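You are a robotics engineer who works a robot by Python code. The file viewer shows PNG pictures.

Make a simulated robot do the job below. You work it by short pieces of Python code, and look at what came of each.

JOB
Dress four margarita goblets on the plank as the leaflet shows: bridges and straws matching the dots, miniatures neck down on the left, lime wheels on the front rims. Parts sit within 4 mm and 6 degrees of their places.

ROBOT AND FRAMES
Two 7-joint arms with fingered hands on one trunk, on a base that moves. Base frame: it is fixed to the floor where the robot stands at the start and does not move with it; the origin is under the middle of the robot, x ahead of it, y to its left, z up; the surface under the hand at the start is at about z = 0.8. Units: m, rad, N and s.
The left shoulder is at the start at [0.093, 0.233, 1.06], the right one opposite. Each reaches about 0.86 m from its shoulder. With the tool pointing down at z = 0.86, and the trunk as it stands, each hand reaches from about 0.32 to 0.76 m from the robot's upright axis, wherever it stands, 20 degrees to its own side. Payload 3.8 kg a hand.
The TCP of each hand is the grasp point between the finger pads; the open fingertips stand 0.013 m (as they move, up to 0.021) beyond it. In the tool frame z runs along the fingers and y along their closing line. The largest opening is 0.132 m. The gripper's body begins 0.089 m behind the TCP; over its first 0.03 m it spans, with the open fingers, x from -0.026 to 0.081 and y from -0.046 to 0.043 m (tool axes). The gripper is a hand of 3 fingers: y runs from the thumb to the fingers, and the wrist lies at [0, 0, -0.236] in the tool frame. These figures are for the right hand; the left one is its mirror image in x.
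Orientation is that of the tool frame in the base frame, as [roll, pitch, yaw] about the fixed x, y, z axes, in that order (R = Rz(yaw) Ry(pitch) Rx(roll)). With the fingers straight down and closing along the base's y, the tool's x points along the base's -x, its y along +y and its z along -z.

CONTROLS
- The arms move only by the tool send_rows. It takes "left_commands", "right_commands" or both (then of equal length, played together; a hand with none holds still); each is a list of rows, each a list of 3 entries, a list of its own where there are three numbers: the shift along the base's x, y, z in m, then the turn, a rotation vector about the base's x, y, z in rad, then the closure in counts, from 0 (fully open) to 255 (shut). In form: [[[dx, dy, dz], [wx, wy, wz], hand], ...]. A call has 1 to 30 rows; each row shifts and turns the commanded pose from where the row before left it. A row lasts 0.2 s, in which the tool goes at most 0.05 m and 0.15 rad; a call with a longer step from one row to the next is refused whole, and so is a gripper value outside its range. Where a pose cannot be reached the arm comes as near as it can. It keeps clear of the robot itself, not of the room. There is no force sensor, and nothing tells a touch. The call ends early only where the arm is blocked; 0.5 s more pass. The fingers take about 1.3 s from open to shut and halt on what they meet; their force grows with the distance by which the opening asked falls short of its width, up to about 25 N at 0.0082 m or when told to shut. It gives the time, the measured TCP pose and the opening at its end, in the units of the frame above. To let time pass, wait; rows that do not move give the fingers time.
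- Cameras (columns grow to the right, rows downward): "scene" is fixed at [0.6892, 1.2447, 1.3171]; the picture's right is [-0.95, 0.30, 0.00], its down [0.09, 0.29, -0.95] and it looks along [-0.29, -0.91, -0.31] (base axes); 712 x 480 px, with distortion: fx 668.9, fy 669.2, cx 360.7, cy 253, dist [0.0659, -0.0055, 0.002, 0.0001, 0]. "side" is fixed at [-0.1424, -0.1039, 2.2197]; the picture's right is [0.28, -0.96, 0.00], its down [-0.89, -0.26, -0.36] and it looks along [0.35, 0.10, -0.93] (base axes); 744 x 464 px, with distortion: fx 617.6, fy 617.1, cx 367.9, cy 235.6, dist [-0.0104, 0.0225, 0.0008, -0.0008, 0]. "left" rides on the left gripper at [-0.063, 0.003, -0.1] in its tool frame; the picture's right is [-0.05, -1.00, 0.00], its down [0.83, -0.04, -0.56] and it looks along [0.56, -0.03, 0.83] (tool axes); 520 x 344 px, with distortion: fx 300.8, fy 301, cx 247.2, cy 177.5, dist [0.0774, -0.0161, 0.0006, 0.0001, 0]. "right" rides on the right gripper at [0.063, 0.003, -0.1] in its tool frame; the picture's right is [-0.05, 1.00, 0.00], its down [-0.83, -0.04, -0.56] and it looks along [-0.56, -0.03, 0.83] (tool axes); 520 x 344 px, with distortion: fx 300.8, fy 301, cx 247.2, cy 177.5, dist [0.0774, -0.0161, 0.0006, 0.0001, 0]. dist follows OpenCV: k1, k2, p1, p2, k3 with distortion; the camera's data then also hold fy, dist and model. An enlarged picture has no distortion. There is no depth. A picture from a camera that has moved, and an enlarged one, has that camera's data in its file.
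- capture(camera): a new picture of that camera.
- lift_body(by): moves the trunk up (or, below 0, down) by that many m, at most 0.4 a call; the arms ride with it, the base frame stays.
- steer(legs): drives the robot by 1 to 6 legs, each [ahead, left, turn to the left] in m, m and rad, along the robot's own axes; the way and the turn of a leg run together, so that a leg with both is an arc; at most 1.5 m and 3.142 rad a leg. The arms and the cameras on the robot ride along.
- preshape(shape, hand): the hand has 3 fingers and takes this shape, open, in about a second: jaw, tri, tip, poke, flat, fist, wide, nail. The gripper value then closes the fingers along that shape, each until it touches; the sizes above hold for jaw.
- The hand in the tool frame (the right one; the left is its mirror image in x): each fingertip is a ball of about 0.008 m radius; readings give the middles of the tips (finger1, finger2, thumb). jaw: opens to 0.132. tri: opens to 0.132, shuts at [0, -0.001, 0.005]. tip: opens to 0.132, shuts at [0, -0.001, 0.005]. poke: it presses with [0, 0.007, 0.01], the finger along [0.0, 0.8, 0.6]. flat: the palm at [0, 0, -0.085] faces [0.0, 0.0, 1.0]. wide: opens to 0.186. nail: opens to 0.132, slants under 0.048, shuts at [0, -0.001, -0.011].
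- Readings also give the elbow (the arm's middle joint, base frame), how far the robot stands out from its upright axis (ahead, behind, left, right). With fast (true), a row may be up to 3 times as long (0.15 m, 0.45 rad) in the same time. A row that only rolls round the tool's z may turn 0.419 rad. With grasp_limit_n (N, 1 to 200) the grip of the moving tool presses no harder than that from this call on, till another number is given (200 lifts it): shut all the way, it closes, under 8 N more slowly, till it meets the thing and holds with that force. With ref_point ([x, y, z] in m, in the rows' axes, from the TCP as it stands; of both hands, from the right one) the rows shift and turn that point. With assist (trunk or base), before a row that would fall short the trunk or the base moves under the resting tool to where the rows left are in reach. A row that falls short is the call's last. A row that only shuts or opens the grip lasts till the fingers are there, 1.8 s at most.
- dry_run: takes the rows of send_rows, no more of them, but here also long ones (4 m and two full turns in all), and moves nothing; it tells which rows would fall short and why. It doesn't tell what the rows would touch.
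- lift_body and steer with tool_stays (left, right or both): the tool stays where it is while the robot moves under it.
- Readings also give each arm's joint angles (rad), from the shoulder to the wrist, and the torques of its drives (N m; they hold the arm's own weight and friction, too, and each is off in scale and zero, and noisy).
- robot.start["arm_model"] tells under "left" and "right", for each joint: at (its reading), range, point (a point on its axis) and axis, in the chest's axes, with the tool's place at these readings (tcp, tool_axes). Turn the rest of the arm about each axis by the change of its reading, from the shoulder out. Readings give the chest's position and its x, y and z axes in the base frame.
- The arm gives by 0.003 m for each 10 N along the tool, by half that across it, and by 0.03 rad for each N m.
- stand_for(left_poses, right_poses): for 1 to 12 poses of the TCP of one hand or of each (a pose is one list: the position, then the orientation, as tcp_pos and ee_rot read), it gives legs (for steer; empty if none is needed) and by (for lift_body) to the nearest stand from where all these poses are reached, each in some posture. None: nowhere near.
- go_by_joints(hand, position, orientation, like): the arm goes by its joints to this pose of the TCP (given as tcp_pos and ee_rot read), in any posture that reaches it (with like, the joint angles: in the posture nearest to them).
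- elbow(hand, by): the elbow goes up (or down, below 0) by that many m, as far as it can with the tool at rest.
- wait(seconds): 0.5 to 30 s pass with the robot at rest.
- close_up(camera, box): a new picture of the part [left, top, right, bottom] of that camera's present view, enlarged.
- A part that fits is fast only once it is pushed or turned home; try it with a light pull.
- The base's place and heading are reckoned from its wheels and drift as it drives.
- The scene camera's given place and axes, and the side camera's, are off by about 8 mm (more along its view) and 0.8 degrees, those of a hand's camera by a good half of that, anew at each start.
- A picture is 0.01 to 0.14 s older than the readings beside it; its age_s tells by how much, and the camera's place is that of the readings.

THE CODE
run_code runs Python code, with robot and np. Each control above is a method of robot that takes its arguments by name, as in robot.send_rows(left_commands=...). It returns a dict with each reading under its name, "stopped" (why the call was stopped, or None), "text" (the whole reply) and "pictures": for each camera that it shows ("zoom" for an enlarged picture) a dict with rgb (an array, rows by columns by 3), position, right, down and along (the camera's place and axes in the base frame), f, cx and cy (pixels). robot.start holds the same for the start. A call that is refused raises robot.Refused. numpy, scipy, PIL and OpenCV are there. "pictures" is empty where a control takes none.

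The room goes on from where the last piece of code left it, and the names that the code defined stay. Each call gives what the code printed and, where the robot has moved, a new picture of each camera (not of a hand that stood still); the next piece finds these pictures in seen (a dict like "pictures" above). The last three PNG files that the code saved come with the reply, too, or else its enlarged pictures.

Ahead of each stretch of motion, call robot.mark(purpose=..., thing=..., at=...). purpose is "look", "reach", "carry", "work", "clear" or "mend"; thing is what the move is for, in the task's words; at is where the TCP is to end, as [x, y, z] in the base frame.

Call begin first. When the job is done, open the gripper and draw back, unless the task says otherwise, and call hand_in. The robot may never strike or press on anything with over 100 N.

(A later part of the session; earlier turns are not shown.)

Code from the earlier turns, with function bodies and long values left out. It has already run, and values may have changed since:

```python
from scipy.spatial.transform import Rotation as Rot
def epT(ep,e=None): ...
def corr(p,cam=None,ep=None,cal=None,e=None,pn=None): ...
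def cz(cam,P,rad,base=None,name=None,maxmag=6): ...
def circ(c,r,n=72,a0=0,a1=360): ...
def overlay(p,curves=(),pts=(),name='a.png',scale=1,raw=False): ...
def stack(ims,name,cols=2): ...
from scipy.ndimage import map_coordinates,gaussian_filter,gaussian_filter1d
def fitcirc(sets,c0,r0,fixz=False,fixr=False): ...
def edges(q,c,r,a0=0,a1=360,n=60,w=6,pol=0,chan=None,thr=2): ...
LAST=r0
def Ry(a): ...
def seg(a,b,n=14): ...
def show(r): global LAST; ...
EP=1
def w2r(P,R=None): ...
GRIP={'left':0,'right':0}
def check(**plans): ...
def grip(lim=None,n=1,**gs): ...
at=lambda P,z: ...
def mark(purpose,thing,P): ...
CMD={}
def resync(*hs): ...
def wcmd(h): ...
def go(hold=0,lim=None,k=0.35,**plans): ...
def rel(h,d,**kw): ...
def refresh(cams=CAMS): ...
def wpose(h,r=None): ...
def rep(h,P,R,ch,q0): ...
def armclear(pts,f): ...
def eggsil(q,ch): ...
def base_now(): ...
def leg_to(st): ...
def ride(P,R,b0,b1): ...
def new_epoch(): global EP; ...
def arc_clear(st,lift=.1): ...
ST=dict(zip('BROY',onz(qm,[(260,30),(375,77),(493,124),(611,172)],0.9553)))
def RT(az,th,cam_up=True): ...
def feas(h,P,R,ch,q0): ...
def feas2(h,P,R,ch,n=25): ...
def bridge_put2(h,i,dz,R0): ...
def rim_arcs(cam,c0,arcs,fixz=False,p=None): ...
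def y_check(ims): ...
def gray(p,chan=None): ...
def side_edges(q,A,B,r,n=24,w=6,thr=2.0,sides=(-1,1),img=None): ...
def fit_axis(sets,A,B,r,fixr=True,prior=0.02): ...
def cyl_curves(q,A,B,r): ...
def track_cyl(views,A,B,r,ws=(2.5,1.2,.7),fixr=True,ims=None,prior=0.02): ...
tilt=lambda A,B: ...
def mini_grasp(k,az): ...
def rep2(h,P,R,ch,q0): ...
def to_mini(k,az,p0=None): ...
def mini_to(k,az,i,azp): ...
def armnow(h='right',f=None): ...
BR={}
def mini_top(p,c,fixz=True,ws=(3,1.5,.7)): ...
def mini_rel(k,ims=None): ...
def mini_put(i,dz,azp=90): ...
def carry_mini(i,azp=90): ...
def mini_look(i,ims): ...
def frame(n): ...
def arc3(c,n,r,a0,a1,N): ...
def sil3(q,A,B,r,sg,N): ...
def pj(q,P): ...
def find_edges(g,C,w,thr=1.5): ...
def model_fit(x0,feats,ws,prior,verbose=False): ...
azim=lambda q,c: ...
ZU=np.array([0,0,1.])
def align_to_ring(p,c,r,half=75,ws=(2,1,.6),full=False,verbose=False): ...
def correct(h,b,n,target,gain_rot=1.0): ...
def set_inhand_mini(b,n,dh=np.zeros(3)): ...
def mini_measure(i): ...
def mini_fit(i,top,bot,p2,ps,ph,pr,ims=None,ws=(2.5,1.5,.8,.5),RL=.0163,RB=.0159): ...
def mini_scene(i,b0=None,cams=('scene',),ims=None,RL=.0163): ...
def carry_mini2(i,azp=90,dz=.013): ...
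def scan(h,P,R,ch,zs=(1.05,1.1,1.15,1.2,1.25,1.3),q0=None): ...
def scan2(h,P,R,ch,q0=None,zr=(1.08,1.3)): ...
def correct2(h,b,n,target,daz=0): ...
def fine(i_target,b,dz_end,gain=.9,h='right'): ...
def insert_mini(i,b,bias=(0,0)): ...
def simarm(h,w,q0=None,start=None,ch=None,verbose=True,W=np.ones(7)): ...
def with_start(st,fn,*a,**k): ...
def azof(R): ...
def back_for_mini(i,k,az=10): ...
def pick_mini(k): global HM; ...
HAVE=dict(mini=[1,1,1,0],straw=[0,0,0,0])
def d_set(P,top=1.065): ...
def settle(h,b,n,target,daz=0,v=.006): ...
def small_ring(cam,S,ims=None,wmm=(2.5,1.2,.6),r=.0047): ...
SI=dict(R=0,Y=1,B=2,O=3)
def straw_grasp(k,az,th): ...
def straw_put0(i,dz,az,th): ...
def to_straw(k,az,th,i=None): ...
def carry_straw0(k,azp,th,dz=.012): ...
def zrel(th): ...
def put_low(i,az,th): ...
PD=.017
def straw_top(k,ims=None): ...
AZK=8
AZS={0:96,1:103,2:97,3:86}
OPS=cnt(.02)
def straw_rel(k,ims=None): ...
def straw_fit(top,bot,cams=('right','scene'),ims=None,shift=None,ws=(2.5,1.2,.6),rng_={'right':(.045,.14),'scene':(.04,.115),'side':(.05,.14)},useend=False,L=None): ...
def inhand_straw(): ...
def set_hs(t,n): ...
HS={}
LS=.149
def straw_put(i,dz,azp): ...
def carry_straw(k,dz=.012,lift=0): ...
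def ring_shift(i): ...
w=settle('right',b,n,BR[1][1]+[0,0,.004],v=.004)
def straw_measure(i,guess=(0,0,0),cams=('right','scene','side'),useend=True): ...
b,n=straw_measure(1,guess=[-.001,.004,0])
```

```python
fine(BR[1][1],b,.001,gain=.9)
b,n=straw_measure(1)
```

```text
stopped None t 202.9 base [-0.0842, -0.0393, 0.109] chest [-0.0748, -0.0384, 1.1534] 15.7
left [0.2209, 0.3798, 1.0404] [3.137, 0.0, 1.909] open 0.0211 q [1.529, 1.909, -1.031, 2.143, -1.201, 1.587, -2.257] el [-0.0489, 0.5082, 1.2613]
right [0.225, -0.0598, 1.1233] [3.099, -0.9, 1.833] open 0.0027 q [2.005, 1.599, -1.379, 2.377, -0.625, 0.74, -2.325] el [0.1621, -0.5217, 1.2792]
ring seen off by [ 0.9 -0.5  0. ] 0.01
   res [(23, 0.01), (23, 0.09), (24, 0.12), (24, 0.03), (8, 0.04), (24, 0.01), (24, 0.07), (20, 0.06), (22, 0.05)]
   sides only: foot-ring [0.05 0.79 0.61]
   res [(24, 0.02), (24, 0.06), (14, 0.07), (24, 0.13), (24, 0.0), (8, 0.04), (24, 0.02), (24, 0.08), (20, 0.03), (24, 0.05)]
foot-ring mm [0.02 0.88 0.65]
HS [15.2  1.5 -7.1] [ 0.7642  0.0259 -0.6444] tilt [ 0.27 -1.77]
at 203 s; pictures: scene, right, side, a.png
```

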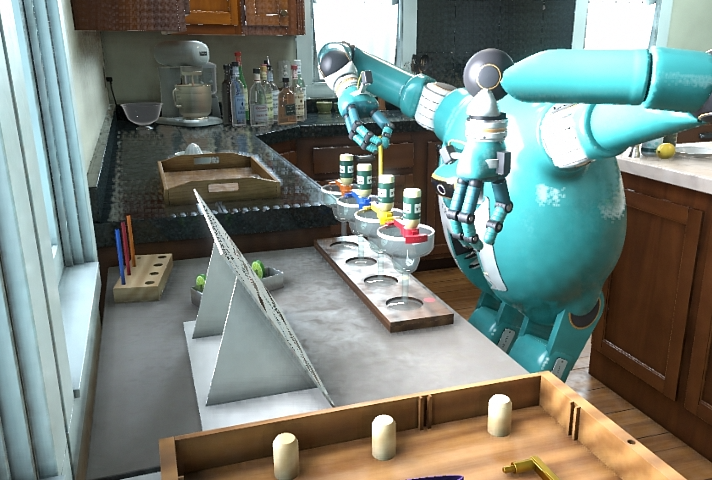

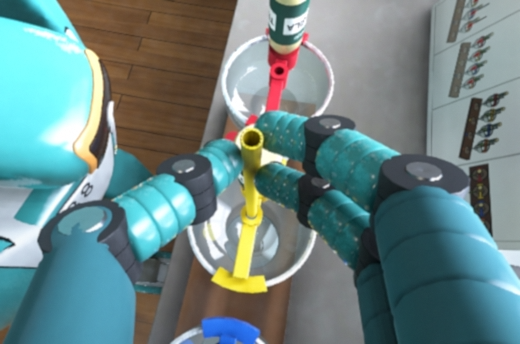

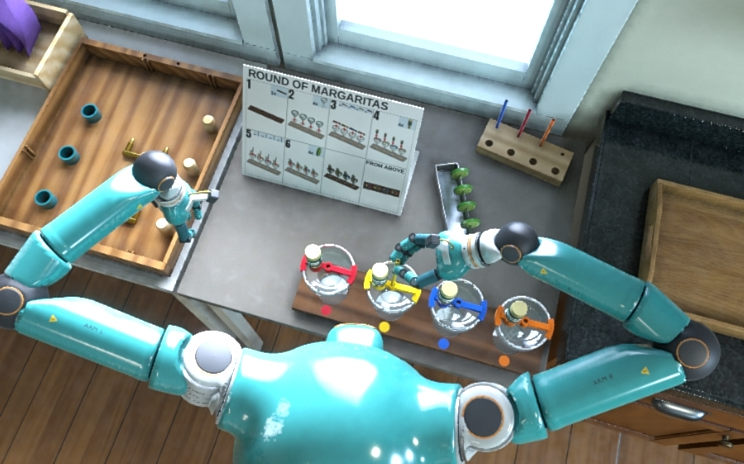

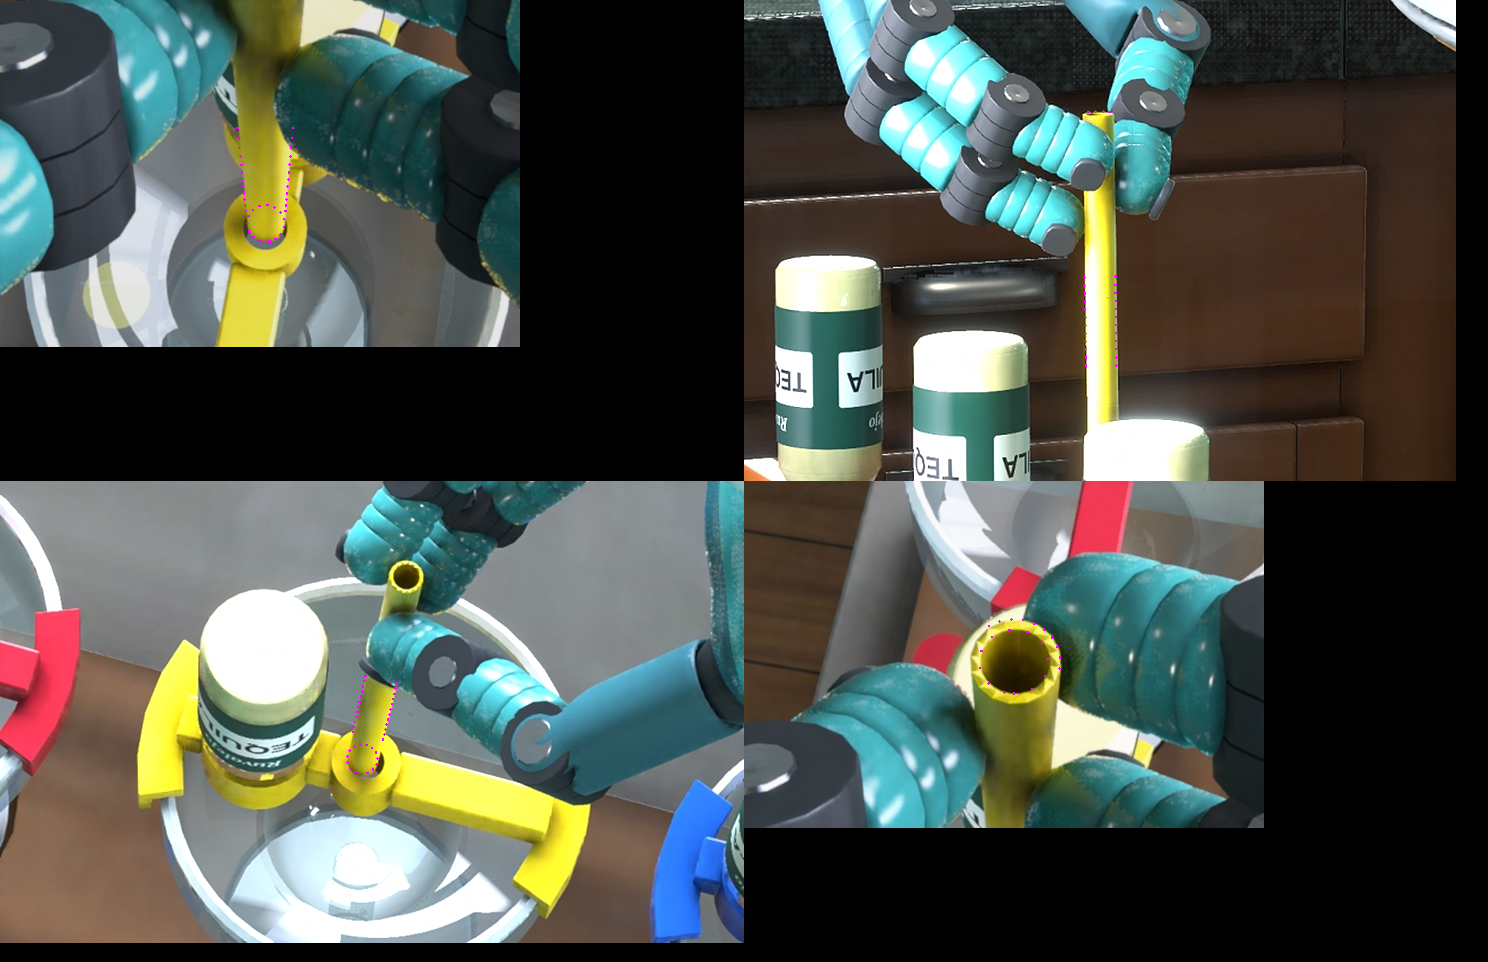

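```python
def rows_w(rows,h='right'):
    Rz_,_=epT(EP);r=robot.send_rows(**{h+'_commands':[[list(map(float,Rz_.T@np.array(x,float))),[0,0,0],GRIP[h]] for x in rows]});show(r)
    p,R=wcmd(h);CMD[h]=w2r(p+np.sum(rows,0),R)
    if r['stopped']: resync(h)
    return r
t0=inhand_straw()[0]
rows_w([[.0001,-.0016,-.0004],[0,-.0002,-.0025],[0,.0003,-.003]])
b,n=straw_measure(1,useend=False)
```

```text
stopped None t 203.9 base [-0.0842, -0.0393, 0.109] chest [-0.0748, -0.0383, 1.1534] 15.7
left [0.2209, 0.3798, 1.0404] [3.137, 0.0, 1.909] open 0.0211 q [1.529, 1.909, -1.031, 2.143, -1.201, 1.587, -2.257] el [-0.0489, 0.5082, 1.2613]
right [0.2245, -0.0631, 1.1183] [3.096, -0.901, 1.834] open 0.0027 q [1.991, 1.604, -1.382, 2.384, -0.632, 0.735, -2.337] el [0.1609, -0.5239, 1.2759]
ring seen off by [ 0.8 -0.4  0. ] 0.12
   res [(23, 0.06), (24, 0.06), (24, 0.05), (24, 0.09), (8, 0.04), (24, 0.09), (24, 0.06), (20, 0.03), (23, 0.04)]
   sides only: foot-ring [-0.15  0.9  -4.52]
   res [(22, 0.02), (23, 0.03), (24, 0.07), (24, 0.06), (8, 0.06), (24, 0.07), (24, 0.06), (20, 0.03), (24, 0.04)]
foot-ring mm [-0.14  0.91 -4.5 ]
HS [14.9  1.6 -6.8] [ 0.7535  0.0223 -0.6571] tilt [ 0.32 -2.79]
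at 204 s; pictures: scene, right, side, a.png
```

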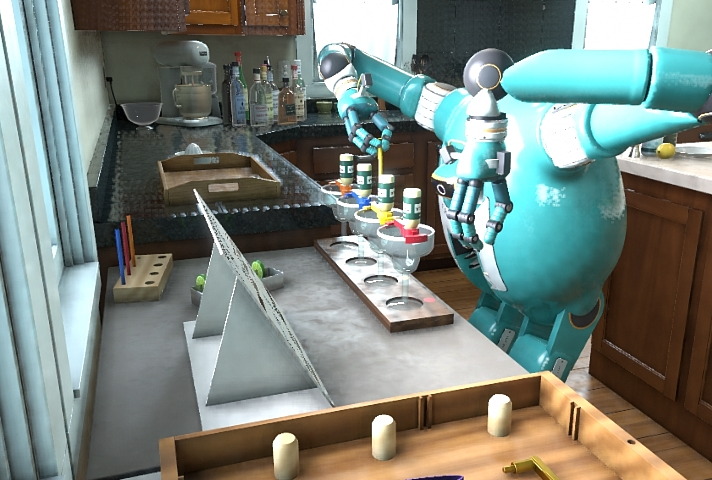

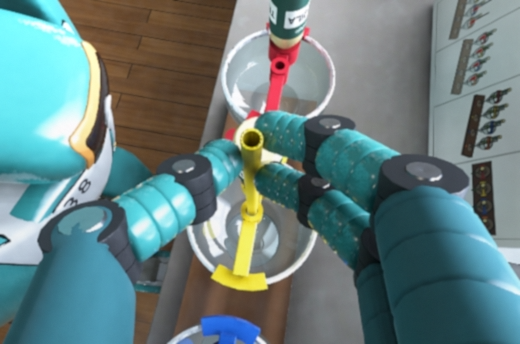

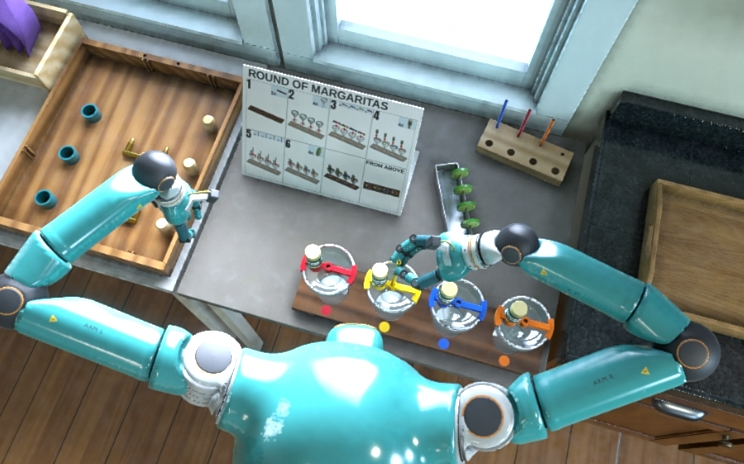

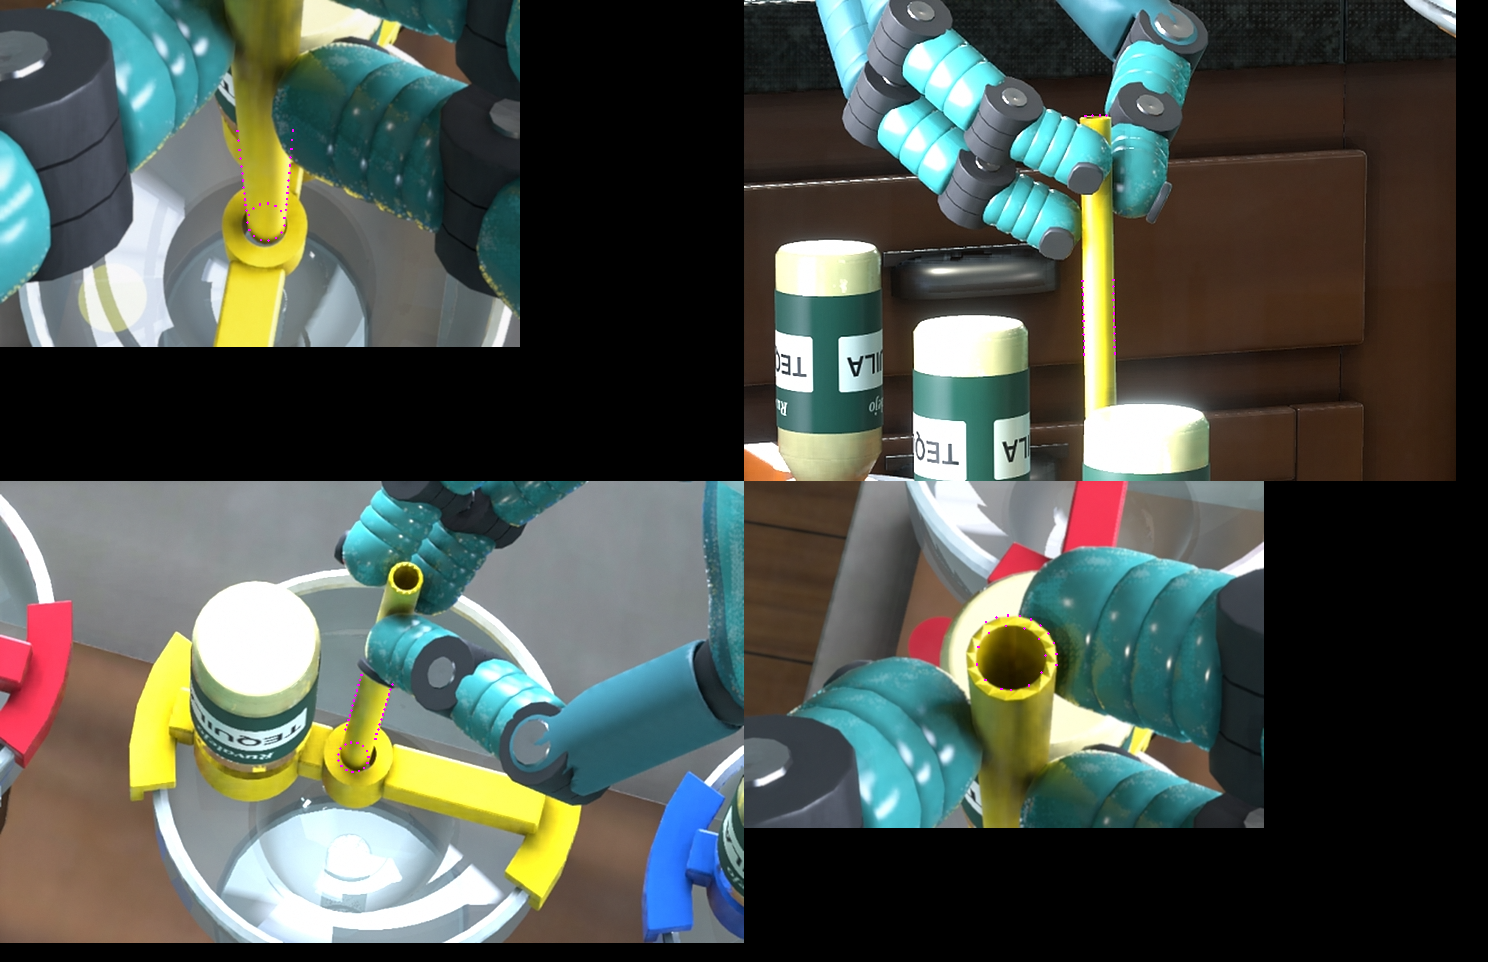

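```python
def straw_down(i,b,n,zp=1.066,gain=.7):
    S=BR[i][1];pp,Rm=wpose('right');pc,Rc=wcmd('right');mid=pp+.0047*Rm[:,2]
    M=Rot.from_rotvec(np.cross(n,ZU)*gain).as_matrix();n2=M@n
    piv=b+n*((S[2]-.008-b[2])/n[2]);piv2=np.r_[S[:2]+(piv-S)[:2]*.3,piv[2]]
    T1=pc+(piv2+M@(pp-piv)-pp);mid1=piv2+M@(mid-piv);d=-n2*(mid1[2]-zp)/n2[2]
    return [dict(p=T1+d*.3,R=M@Rc,v=.008,b=0),dict(p=T1+d,v=.012)]
w=straw_down(1,b,n);print([x['p']-wcmd('right')[0] for x in w]);simarm('right',w)
go(k=0,right=w);print(armnow())
refresh();t,n=inhand_straw();S=BR[1][1];cv=[circ(S,.0047,20),seg(t,t-LS*n,20)]
stack([overlay(cz('right',S+[0,0,.03],.04),cv,name=None,scale=1.35),overlay(cz('scene',S+[0,0,.02],.1),cv,name=None),overlay(cz('side',S+[0,0,.05],.05),cv,name=None)],'a.png')
```

```text
[array([-0.0005,  0.0041, -0.0146]), array([-0.0005,  0.0046, -0.0496])]
 rows 6 maxerr 0.0000 max q4 2.43 min margins [0.97 0.98 1.09 0.08 2.07 1.29 0.69] clear set 0.127 leaf 0.399
  elbow z [1.28 1.27 1.27] end q [ 1.94  1.55 -1.47  2.43 -0.79  0.64 -2.3 ] el [ 0.177 -0.517  1.266]
stopped None t 205.5 base [-0.0842, -0.0393, 0.109] chest [-0.0748, -0.0383, 1.1534] 15.7
left [0.2209, 0.3798, 1.0404] [3.137, 0.0, 1.909] open 0.0211 q [1.529, 1.909, -1.031, 2.143, -1.201, 1.587, -2.257] el [-0.0489, 0.5082, 1.2613]
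right [0.2235, -0.0581, 1.0699] [3.104, -0.871, 1.826] open 0.0027 q [1.915, 1.552, -1.443, 2.428, -0.787, 0.648, -2.3] el [0.1762, -0.5185, 1.2617]
  err right [-0.3 -1.3  0.9] [ 0.18  0.19 -0.08] n 6
0.128
at 206 s; pictures: scene, right, side, a.png
```

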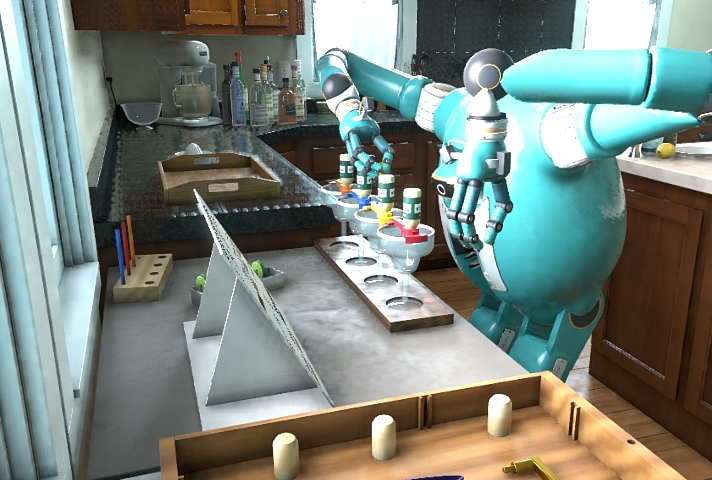

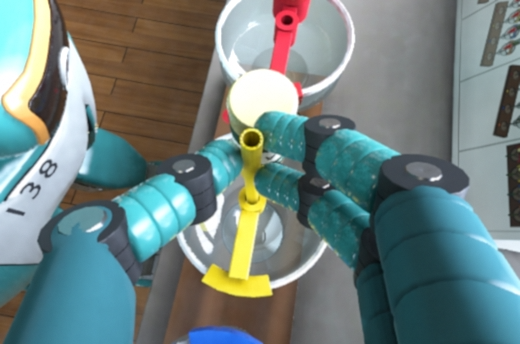

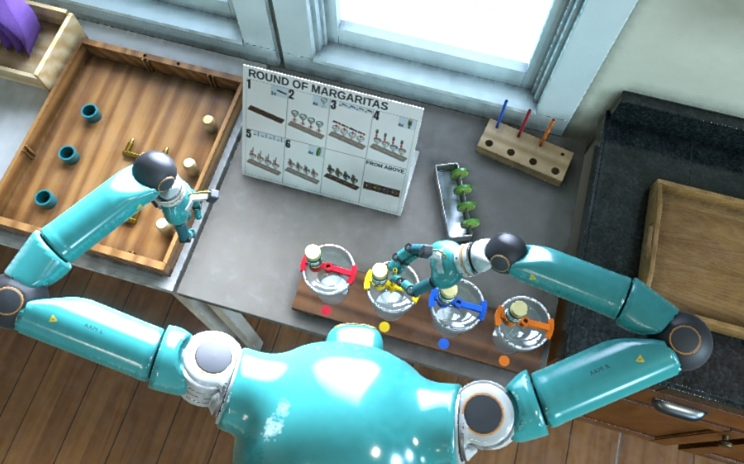

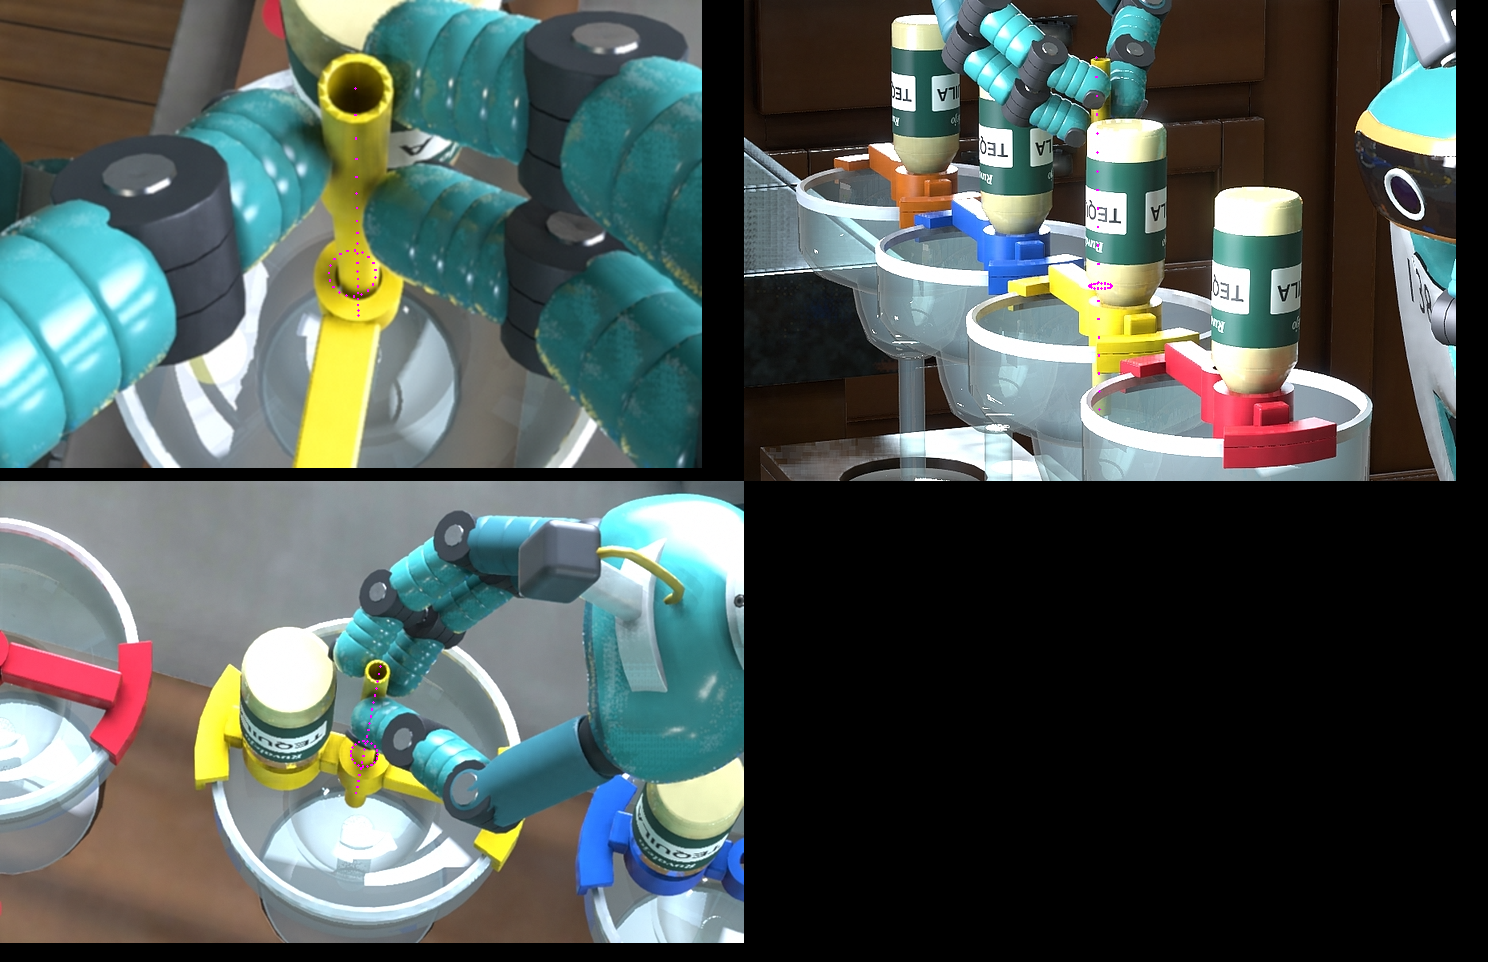

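```python
mark('clear','yellow straw',wcmd('right')[0]+[0,-.012,.03])
grip(right=OPS)
refresh();S=BR[1][1];cv=[circ(S,.0047,20)]+[circ(at(S,z),.004,12) for z in(.89,.90,.91,1.04,1.05,1.06)]
stack([overlay(cz('right',S+[0,0,.03],.04),cv,name=None,scale=1.35),overlay(cz('scene',S+[0,0,-.03],.1),cv,name=None),overlay(cz('side',S+[0,0,.0],.05),cv,name=None)],'a.png')
```

```text
stopped None t 206.7 base [-0.0842, -0.0393, 0.109] chest [-0.0748, -0.0383, 1.1534] 15.7
left [0.2209, 0.3798, 1.0404] [3.137, 0.0, 1.909] open 0.0211 q [1.529, 1.909, -1.031, 2.143, -1.201, 1.587, -2.257] el [-0.0489, 0.5082, 1.2613]
right [0.2236, -0.0581, 1.0699] [3.107, -0.871, 1.826] open 0.0193 q [1.916, 1.552, -1.443, 2.428, -0.789, 0.648, -2.3] el [0.1762, -0.5185, 1.2617]
right [[0.0117, 0.0175, 0.005], [-0.0121, 0.0193, 0.0052], [-0.0004, -0.0192, 0.0038]]
at 207 s; pictures: scene, right, side, a.png
```

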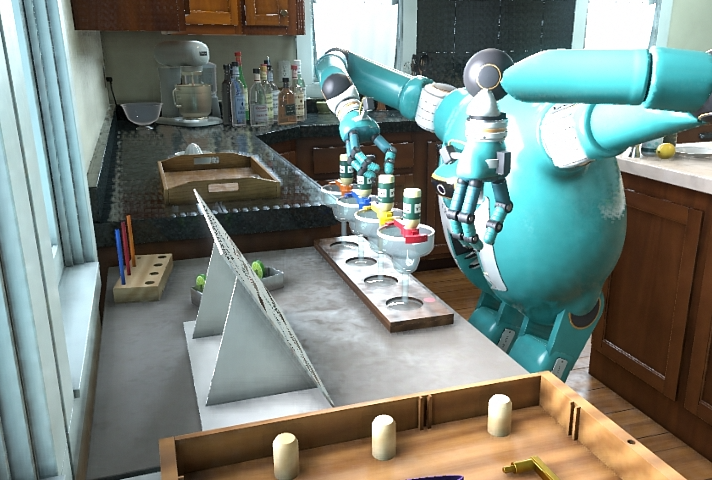

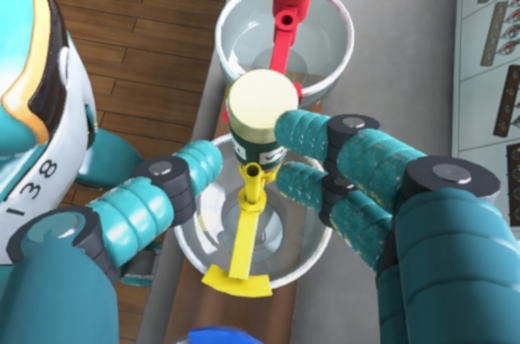

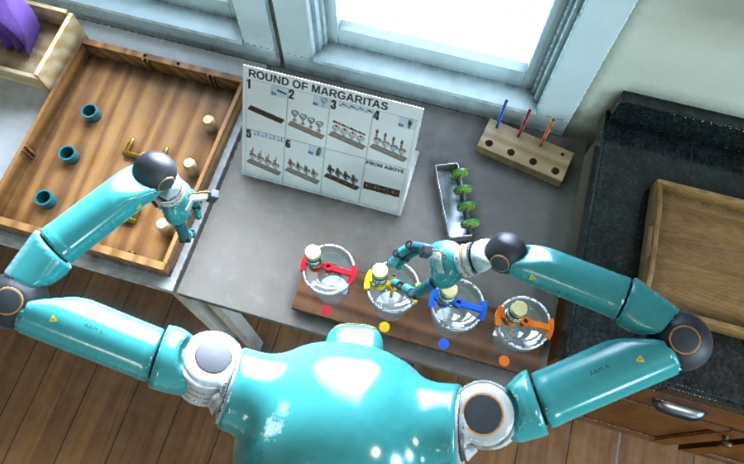

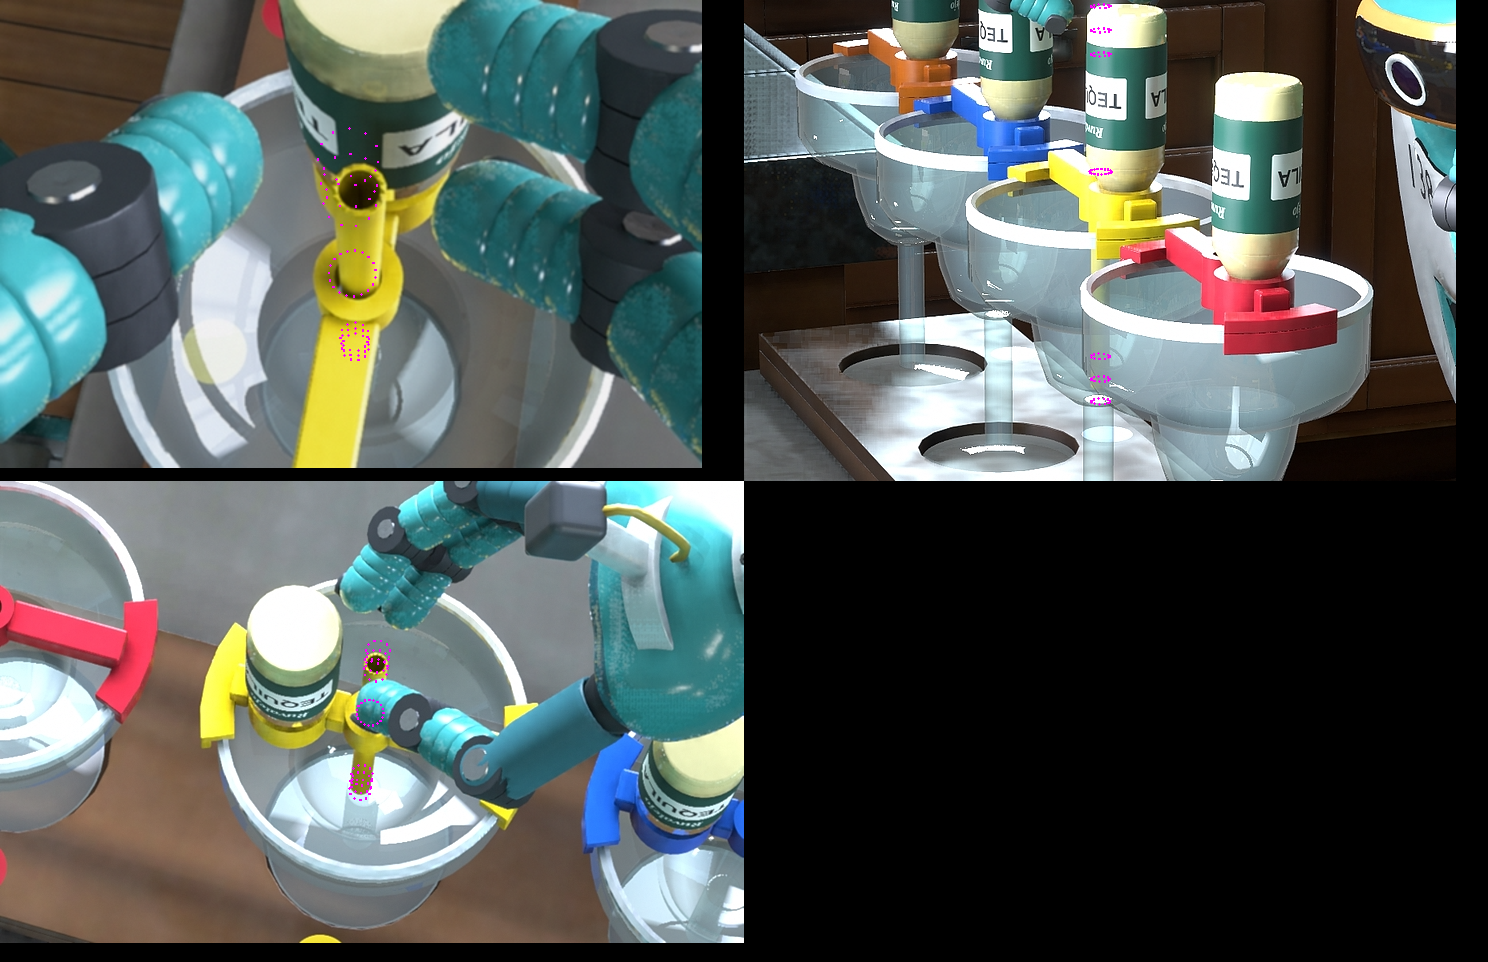

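```python
HAVE['straw'][1]=1;THS=61
w=to_straw('O',AZK,THS,1);simarm('right',w+[dict(p=straw_grasp('O',AZK,THS)[0])])
if check(right=w):
    mark('reach','orange straw',straw_grasp('O',AZK,THS)[0])
    go(right=w);print(armnow())
    refresh();ims=[];c,mid=straw_rel('O',ims);ST['O']=(c+ST['O'])/2
    ims.append(overlay(cz('side',BR[1][1]+[0,0,.03],.05),[circ(at(BR[1][1],1.048),.004,12),circ(at(BR[1][1],.899),.004,12)],name=None));stack(ims,'a.png')
```

```text
rows 21 maxerr 0.0000 max q4 2.42 min margins [1.03 0.77 0.81 0.09 0.31 1.28 0.59] clear set 0.076 leaf 0.294
  elbow z [1.27 1.26 1.26 1.26 1.25 1.26 1.24 1.22 1.19 1.17 1.16] end q [ 1.56  1.13 -1.57  1.21 -2.49  0.36 -0.32] el [ 0.264 -0.449  1.157]
20 rows: every row is in reach
stopped None t 211.2 base [-0.0842, -0.0393, 0.109] chest [-0.0748, -0.0384, 1.1535] 15.6
left [0.2209, 0.3798, 1.0404] [3.137, 0.0, 1.909] open 0.0211 q [1.529, 1.909, -1.031, 2.143, -1.203, 1.587, -2.257] el [-0.0489, 0.5082, 1.2613]
right [0.6997, -0.3162, 0.9598] [-3.139, -1.064, 0.134] open 0.0193 q [1.55, 1.243, -1.517, 1.398, -2.539, 0.436, -0.286] el [0.2403, -0.475, 1.1728]
  err right [1.6 1.3 2.1] [ 0.07  0.05 -0.  ] n 20
0.096
straw top O [ 0.7351 -0.3089  0.9553] 0.11 [-1.8  1.5  0. ]
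straw-mid fwd 27.2 right -0.7 up -1.7
at 211 s; pictures: scene, right, side, a.png
```

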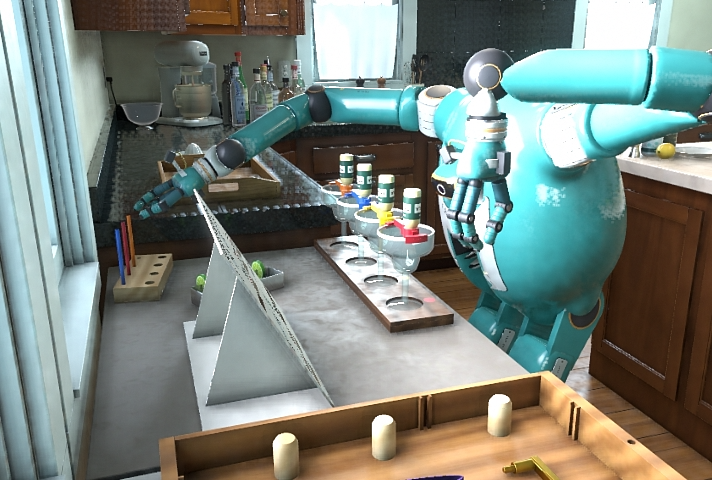

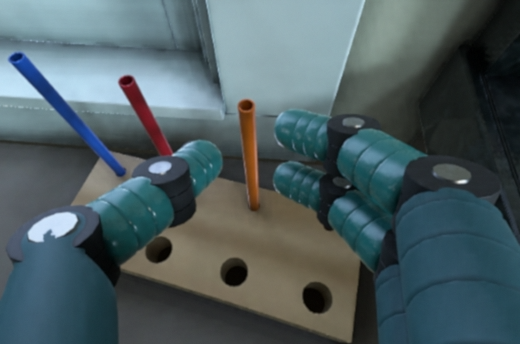

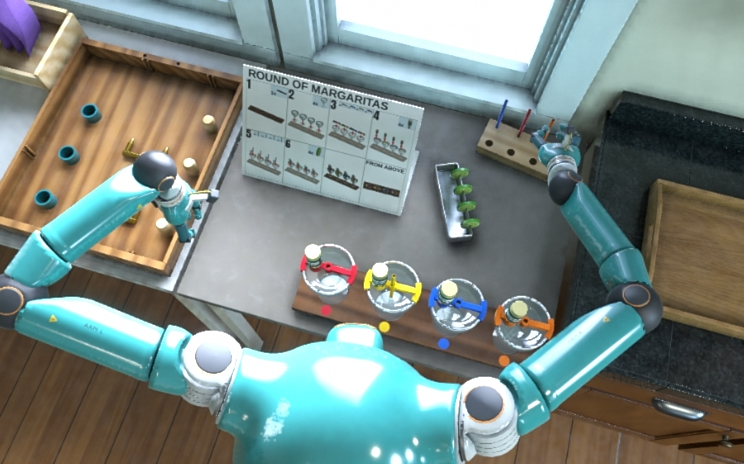

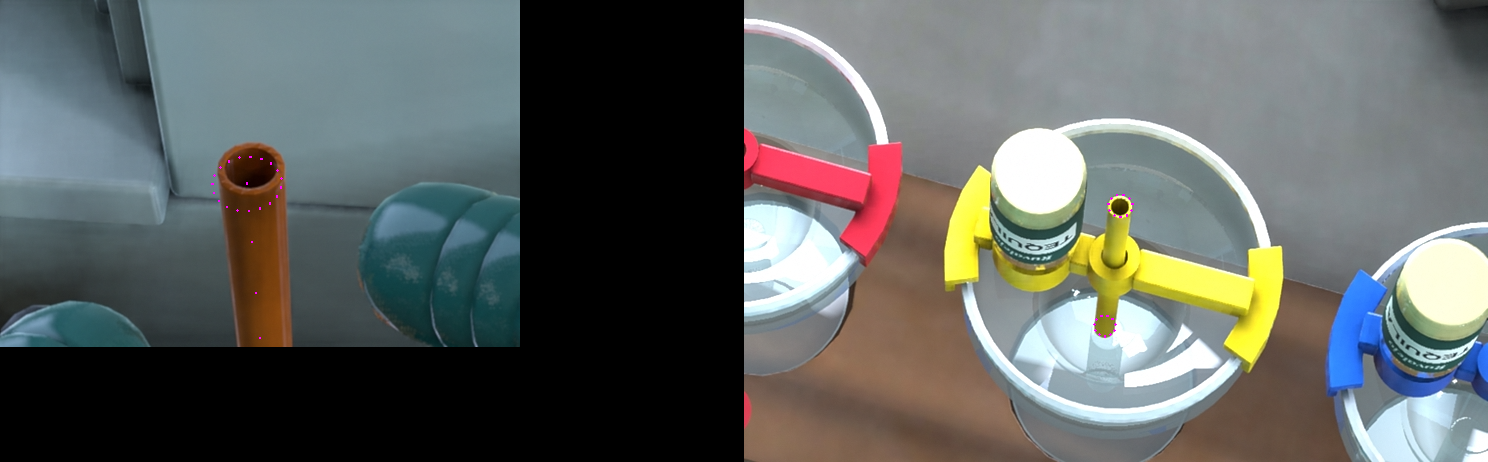

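```python
ST['O']=np.array([.7369,-.3104,.9553])
def straw_top(k,ims=None):
    p=cz('right',ST[k],.02);q=corr(p);g=gray(p);best=None
    for dx in(-.0015,0,.0015):
        for dy in(-.0012,0,.0012):
            c0=ST[k]+[dx,dy,0];az=azim(q,c0)+180
            F=[(q,g,lambda x,q:arc3(np.r_[x,c0[2]],ZU,.004,az-100,az+100,24),1),(q,g,lambda x,q:arc3(np.r_[x,c0[2]],ZU,.003,az-180,az+180,24),1)]
            x=model_fit(c0[:2],F,(.9,.45),np.array([.01,.01]));sc=0
            for _,_,fn,_ in F:
                C=pj(q,fn(x,q));t_=np.gradient(C,axis=0);N=np.c_[t_[:,1],-t_[:,0]];N/=np.linalg.norm(N,axis=1)[:,None]
                sc+=np.linalg.norm([map_coordinates(g[...,j],(C+2*N).T[::-1],order=1)-map_coordinates(g[...,j],(C-2*N).T[::-1],order=1) for j in range(3)],axis=0).mean()
            if best is None or sc>best[0]: best=(sc,np.r_[x,c0[2]])
    c=best[1]
    if ims is not None: ims.append(overlay(p,[circ(c,.004,20),seg(at(c,.8345),c,12)],name=None))
    print('straw top',k,c,round(best[0],1),((c-ST[k])*1000).round(1));return c
def pick_straw(k,ims,lim=2):
    c,mid=straw_rel(k,ims);pp,Rm=wpose('right');pc,Rc=wcmd('right');R=RT(AZK,THS)
    P=c-[0,0,PD+.001]-.0047*R[:,2]
    go(right=[dict(p=P,R=R,v=.011)])
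    refresh();c,mid=straw_rel(k,ims);d=c-mid
    if np.linalg.norm(d[:2])>.0017 or d[2]<.0145: print('off');return False
    grip(lim=lim,right=250);refresh();c,mid=straw_rel(k,ims)
    t,n=straw_fit(c,c-[0,0,LS],ims=ims,rng_={'right':(.06,.11),'scene':(.04,.115)},ws=(1.5,.8,.5));set_hs(t,n);return True
ims=[];ok=pick_straw('O',ims);stack(ims,'a.png',cols=3)
```

```text
straw top O [ 0.7374 -0.3091  0.9553] 177.3 [0.5 1.3 0. ]
straw-mid fwd 29.5 right -0.2 up -1.7
stopped None t 212.2 base [-0.0842, -0.0393, 0.109] chest [-0.0747, -0.0383, 1.1535] 15.6
left [0.2211, 0.3798, 1.0403] [3.137, 0.0, 1.909] open 0.0211 q [1.529, 1.909, -1.031, 2.143, -1.203, 1.587, -2.257] el [-0.0489, 0.5082, 1.2613]
right [0.7282, -0.3129, 0.9383] [-3.139, -1.064, 0.134] open 0.0193 q [1.552, 1.127, -1.546, 1.204, -2.482, 0.358, -0.344] el [0.2631, -0.4487, 1.1546]
  err right [-1.1 -0.9 -1.3] [ 0.07  0.05 -0.  ] n 4
straw top O [ 0.7362 -0.3099  0.9553] 174.2 [-0.7  0.5  0. ]
straw-mid fwd -0.6 right -0.4 up 18.8
stopped None t 213.2 base [-0.0842, -0.0393, 0.109] chest [-0.0748, -0.0384, 1.1535] 15.6
left [0.2209, 0.3798, 1.0404] [3.137, 0.0, 1.909] open 0.0211 q [1.529, 1.909, -1.033, 2.143, -1.203, 1.587, -2.257] el [-0.0489, 0.5082, 1.2613]
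right [0.728, -0.3128, 0.9386] [-3.139, -1.064, 0.134] open 0.0049 q [1.55, 1.127, -1.545, 1.204, -2.484, 0.358, -0.344] el [0.2631, -0.4487, 1.1546]
right [[0.0127, 0.0108, 0.005], [-0.0124, 0.0099, 0.0057], [0.0006, -0.0115, 0.0045]]
straw top O [ 0.7362 -0.311   0.9553] 182.9 [-0.7 -0.6  0. ]
straw-mid fwd -0.6 right 0.9 up 18.5
   res [(24, 0.0), (24, 0.01), (24, 0.07), (24, 0.11), (8, 0.18), (20, 0.11), (24, 0.02)]
HS [15.7  0.8 -4.4] [ 0.8708  0.0112 -0.4915] tilt [-0.35 -0.8 ]
at 213 s; pictures: scene, right, side
```

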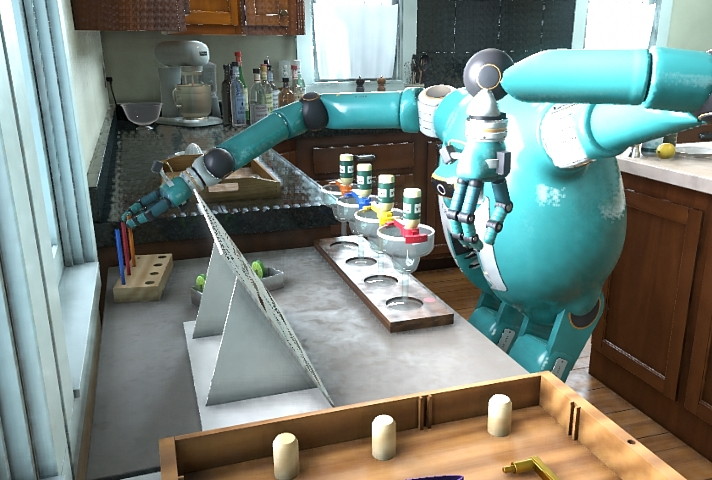

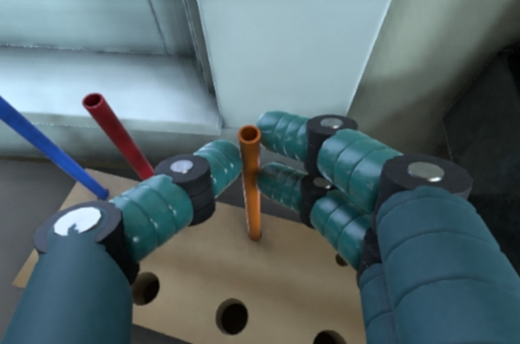

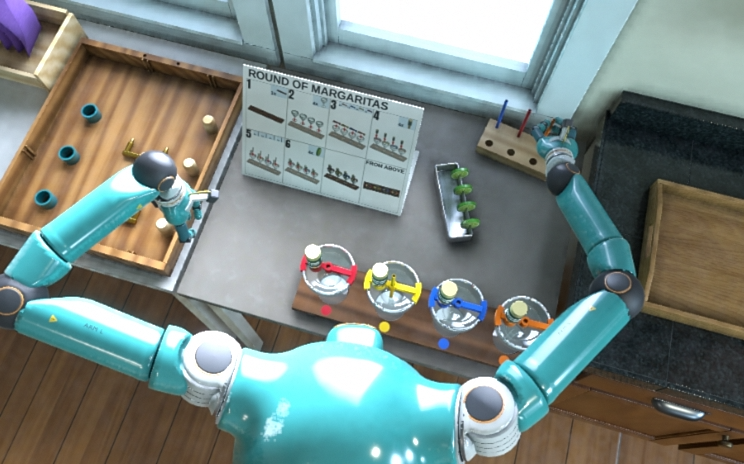

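```python
def lift_and_carry(k,creep=1.5,short=.0015):
    i=SI[k];mark('carry',{'R':'red','Y':'yellow','B':'blue','O':'orange'}[k]+' straw to its bridge',put_low(i,AZS[i],THS))
    go(k=0,right=[rel('right',[0,0,.036],v=.012)])
    refresh();t,n=inhand_straw();ims=[];t,n=straw_fit(t,t-LS*n,ims=ims,rng_={'right':(.06,.14),'scene':(.04,.14)});set_hs(t,n);stack(ims,'b.png');print('top',t,'open',LAST['right_opening'])
    th=np.degrees(np.arctan2(HS['n'][0],-HS['n'][2]));print('angle in hand',th)
    if t[2]<.987 or th<56: return False
    HS['n']=Ry(creep)@HS['n'];print('predicted',np.degrees(np.arctan2(HS['n'][0],-HS['n'][2])))
    w=carry_straw(k);u=np.array([np.cos(np.radians(AZS[i])),np.sin(np.radians(AZS[i])),0])
    for x in w[-2:]: x['p']=x['p']-short*u
    simarm('right',w+[dict(p=w[-1]['p']-[0,0,.07])])
    if not check(right=w+[dict(p=w[-1]['p']-[0,0,.07])]): return False
    go(right=w);print(armnow());return True
if lift_and_carry('O'):
    refresh();t,n=inhand_straw();S=BR[3][1];cv=[circ(S,.0047,20),circ(S,.0095,30),arc3(t-LS*n,n,.004,0,360,16),seg(t,t-LS*n,20)]
    stack([overlay(cz('right',S+[0,0,.006],.02),cv,name=None,scale=1.35),overlay(cz('side',S+[0,0,.05],.05),cv,name=None)],'a.png')
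```

```text
stopped None t 214.3 base [-0.0842, -0.0393, 0.109] chest [-0.0748, -0.0383, 1.1535] 15.6
left [0.2209, 0.3798, 1.0403] [3.137, 0.0, 1.909] open 0.0211 q [1.529, 1.909, -1.033, 2.143, -1.203, 1.587, -2.257] el [-0.0489, 0.5082, 1.2613]
right [0.7296, -0.313, 0.9762] [-3.139, -1.064, 0.134] open 0.0048 q [1.639, 1.166, -1.592, 1.237, -2.354, 0.379, -0.431] el [0.2638, -0.4526, 1.1749]
  err right [ 0.7 -0.7  1.1] [ 0.04  0.03 -0.  ] n 4
   res [(1, 0.37), (21, 0.18), (11, 0.26), (20, 0.26), (8, 0.09), (20, 0.02), (24, 0.06)]
HS [14.8  2.2 -5. ] [ 0.8714  0.035  -0.4893] tilt [-0.01 -2.11]
top [ 0.7365 -0.3123  0.9911] open 0.0048
angle in hand 60.68785928492496
predicted 59.18785928492497
 rows 22 maxerr 0.0000 max q4 2.16 min margins [0.68 0.07 0.52 0.35 0.45 0.61 0.02] clear set 0.093 leaf 0.299
  elbow z [1.18 1.21 1.24 1.26 1.26 1.24 1.22 1.21 1.2  1.2  1.18] end q [ 2.29  2.5  -2.04  2.16 -0.55  1.32 -2.98] el [-0.095 -0.577  1.175]
22 rows: every row is in reach
stopped None t 218.3 base [-0.0842, -0.0393, 0.109] chest [-0.0759, -0.0387, 1.154] 15.3
left [0.2209, 0.3797, 1.0404] [3.137, 0.0, 1.909] open 0.0211 q [1.522, 1.904, -1.038, 2.142, -1.206, 1.581, -2.257] el [-0.0491, 0.5115, 1.2636]
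right [0.2212, -0.3363, 1.1352] [3.072, -1.036, 1.561] open 0.0051 q [2.196, 2.445, -1.777, 2.124, -0.412, 1.386, -2.869] el [-0.0895, -0.5788, 1.2032]
  err right [ 0.4  0.7 -0.7] [ 0.23 -0.04  0.18] n 18
0.195
at 218 s; pictures: scene, right, side, b.png, a.png
```

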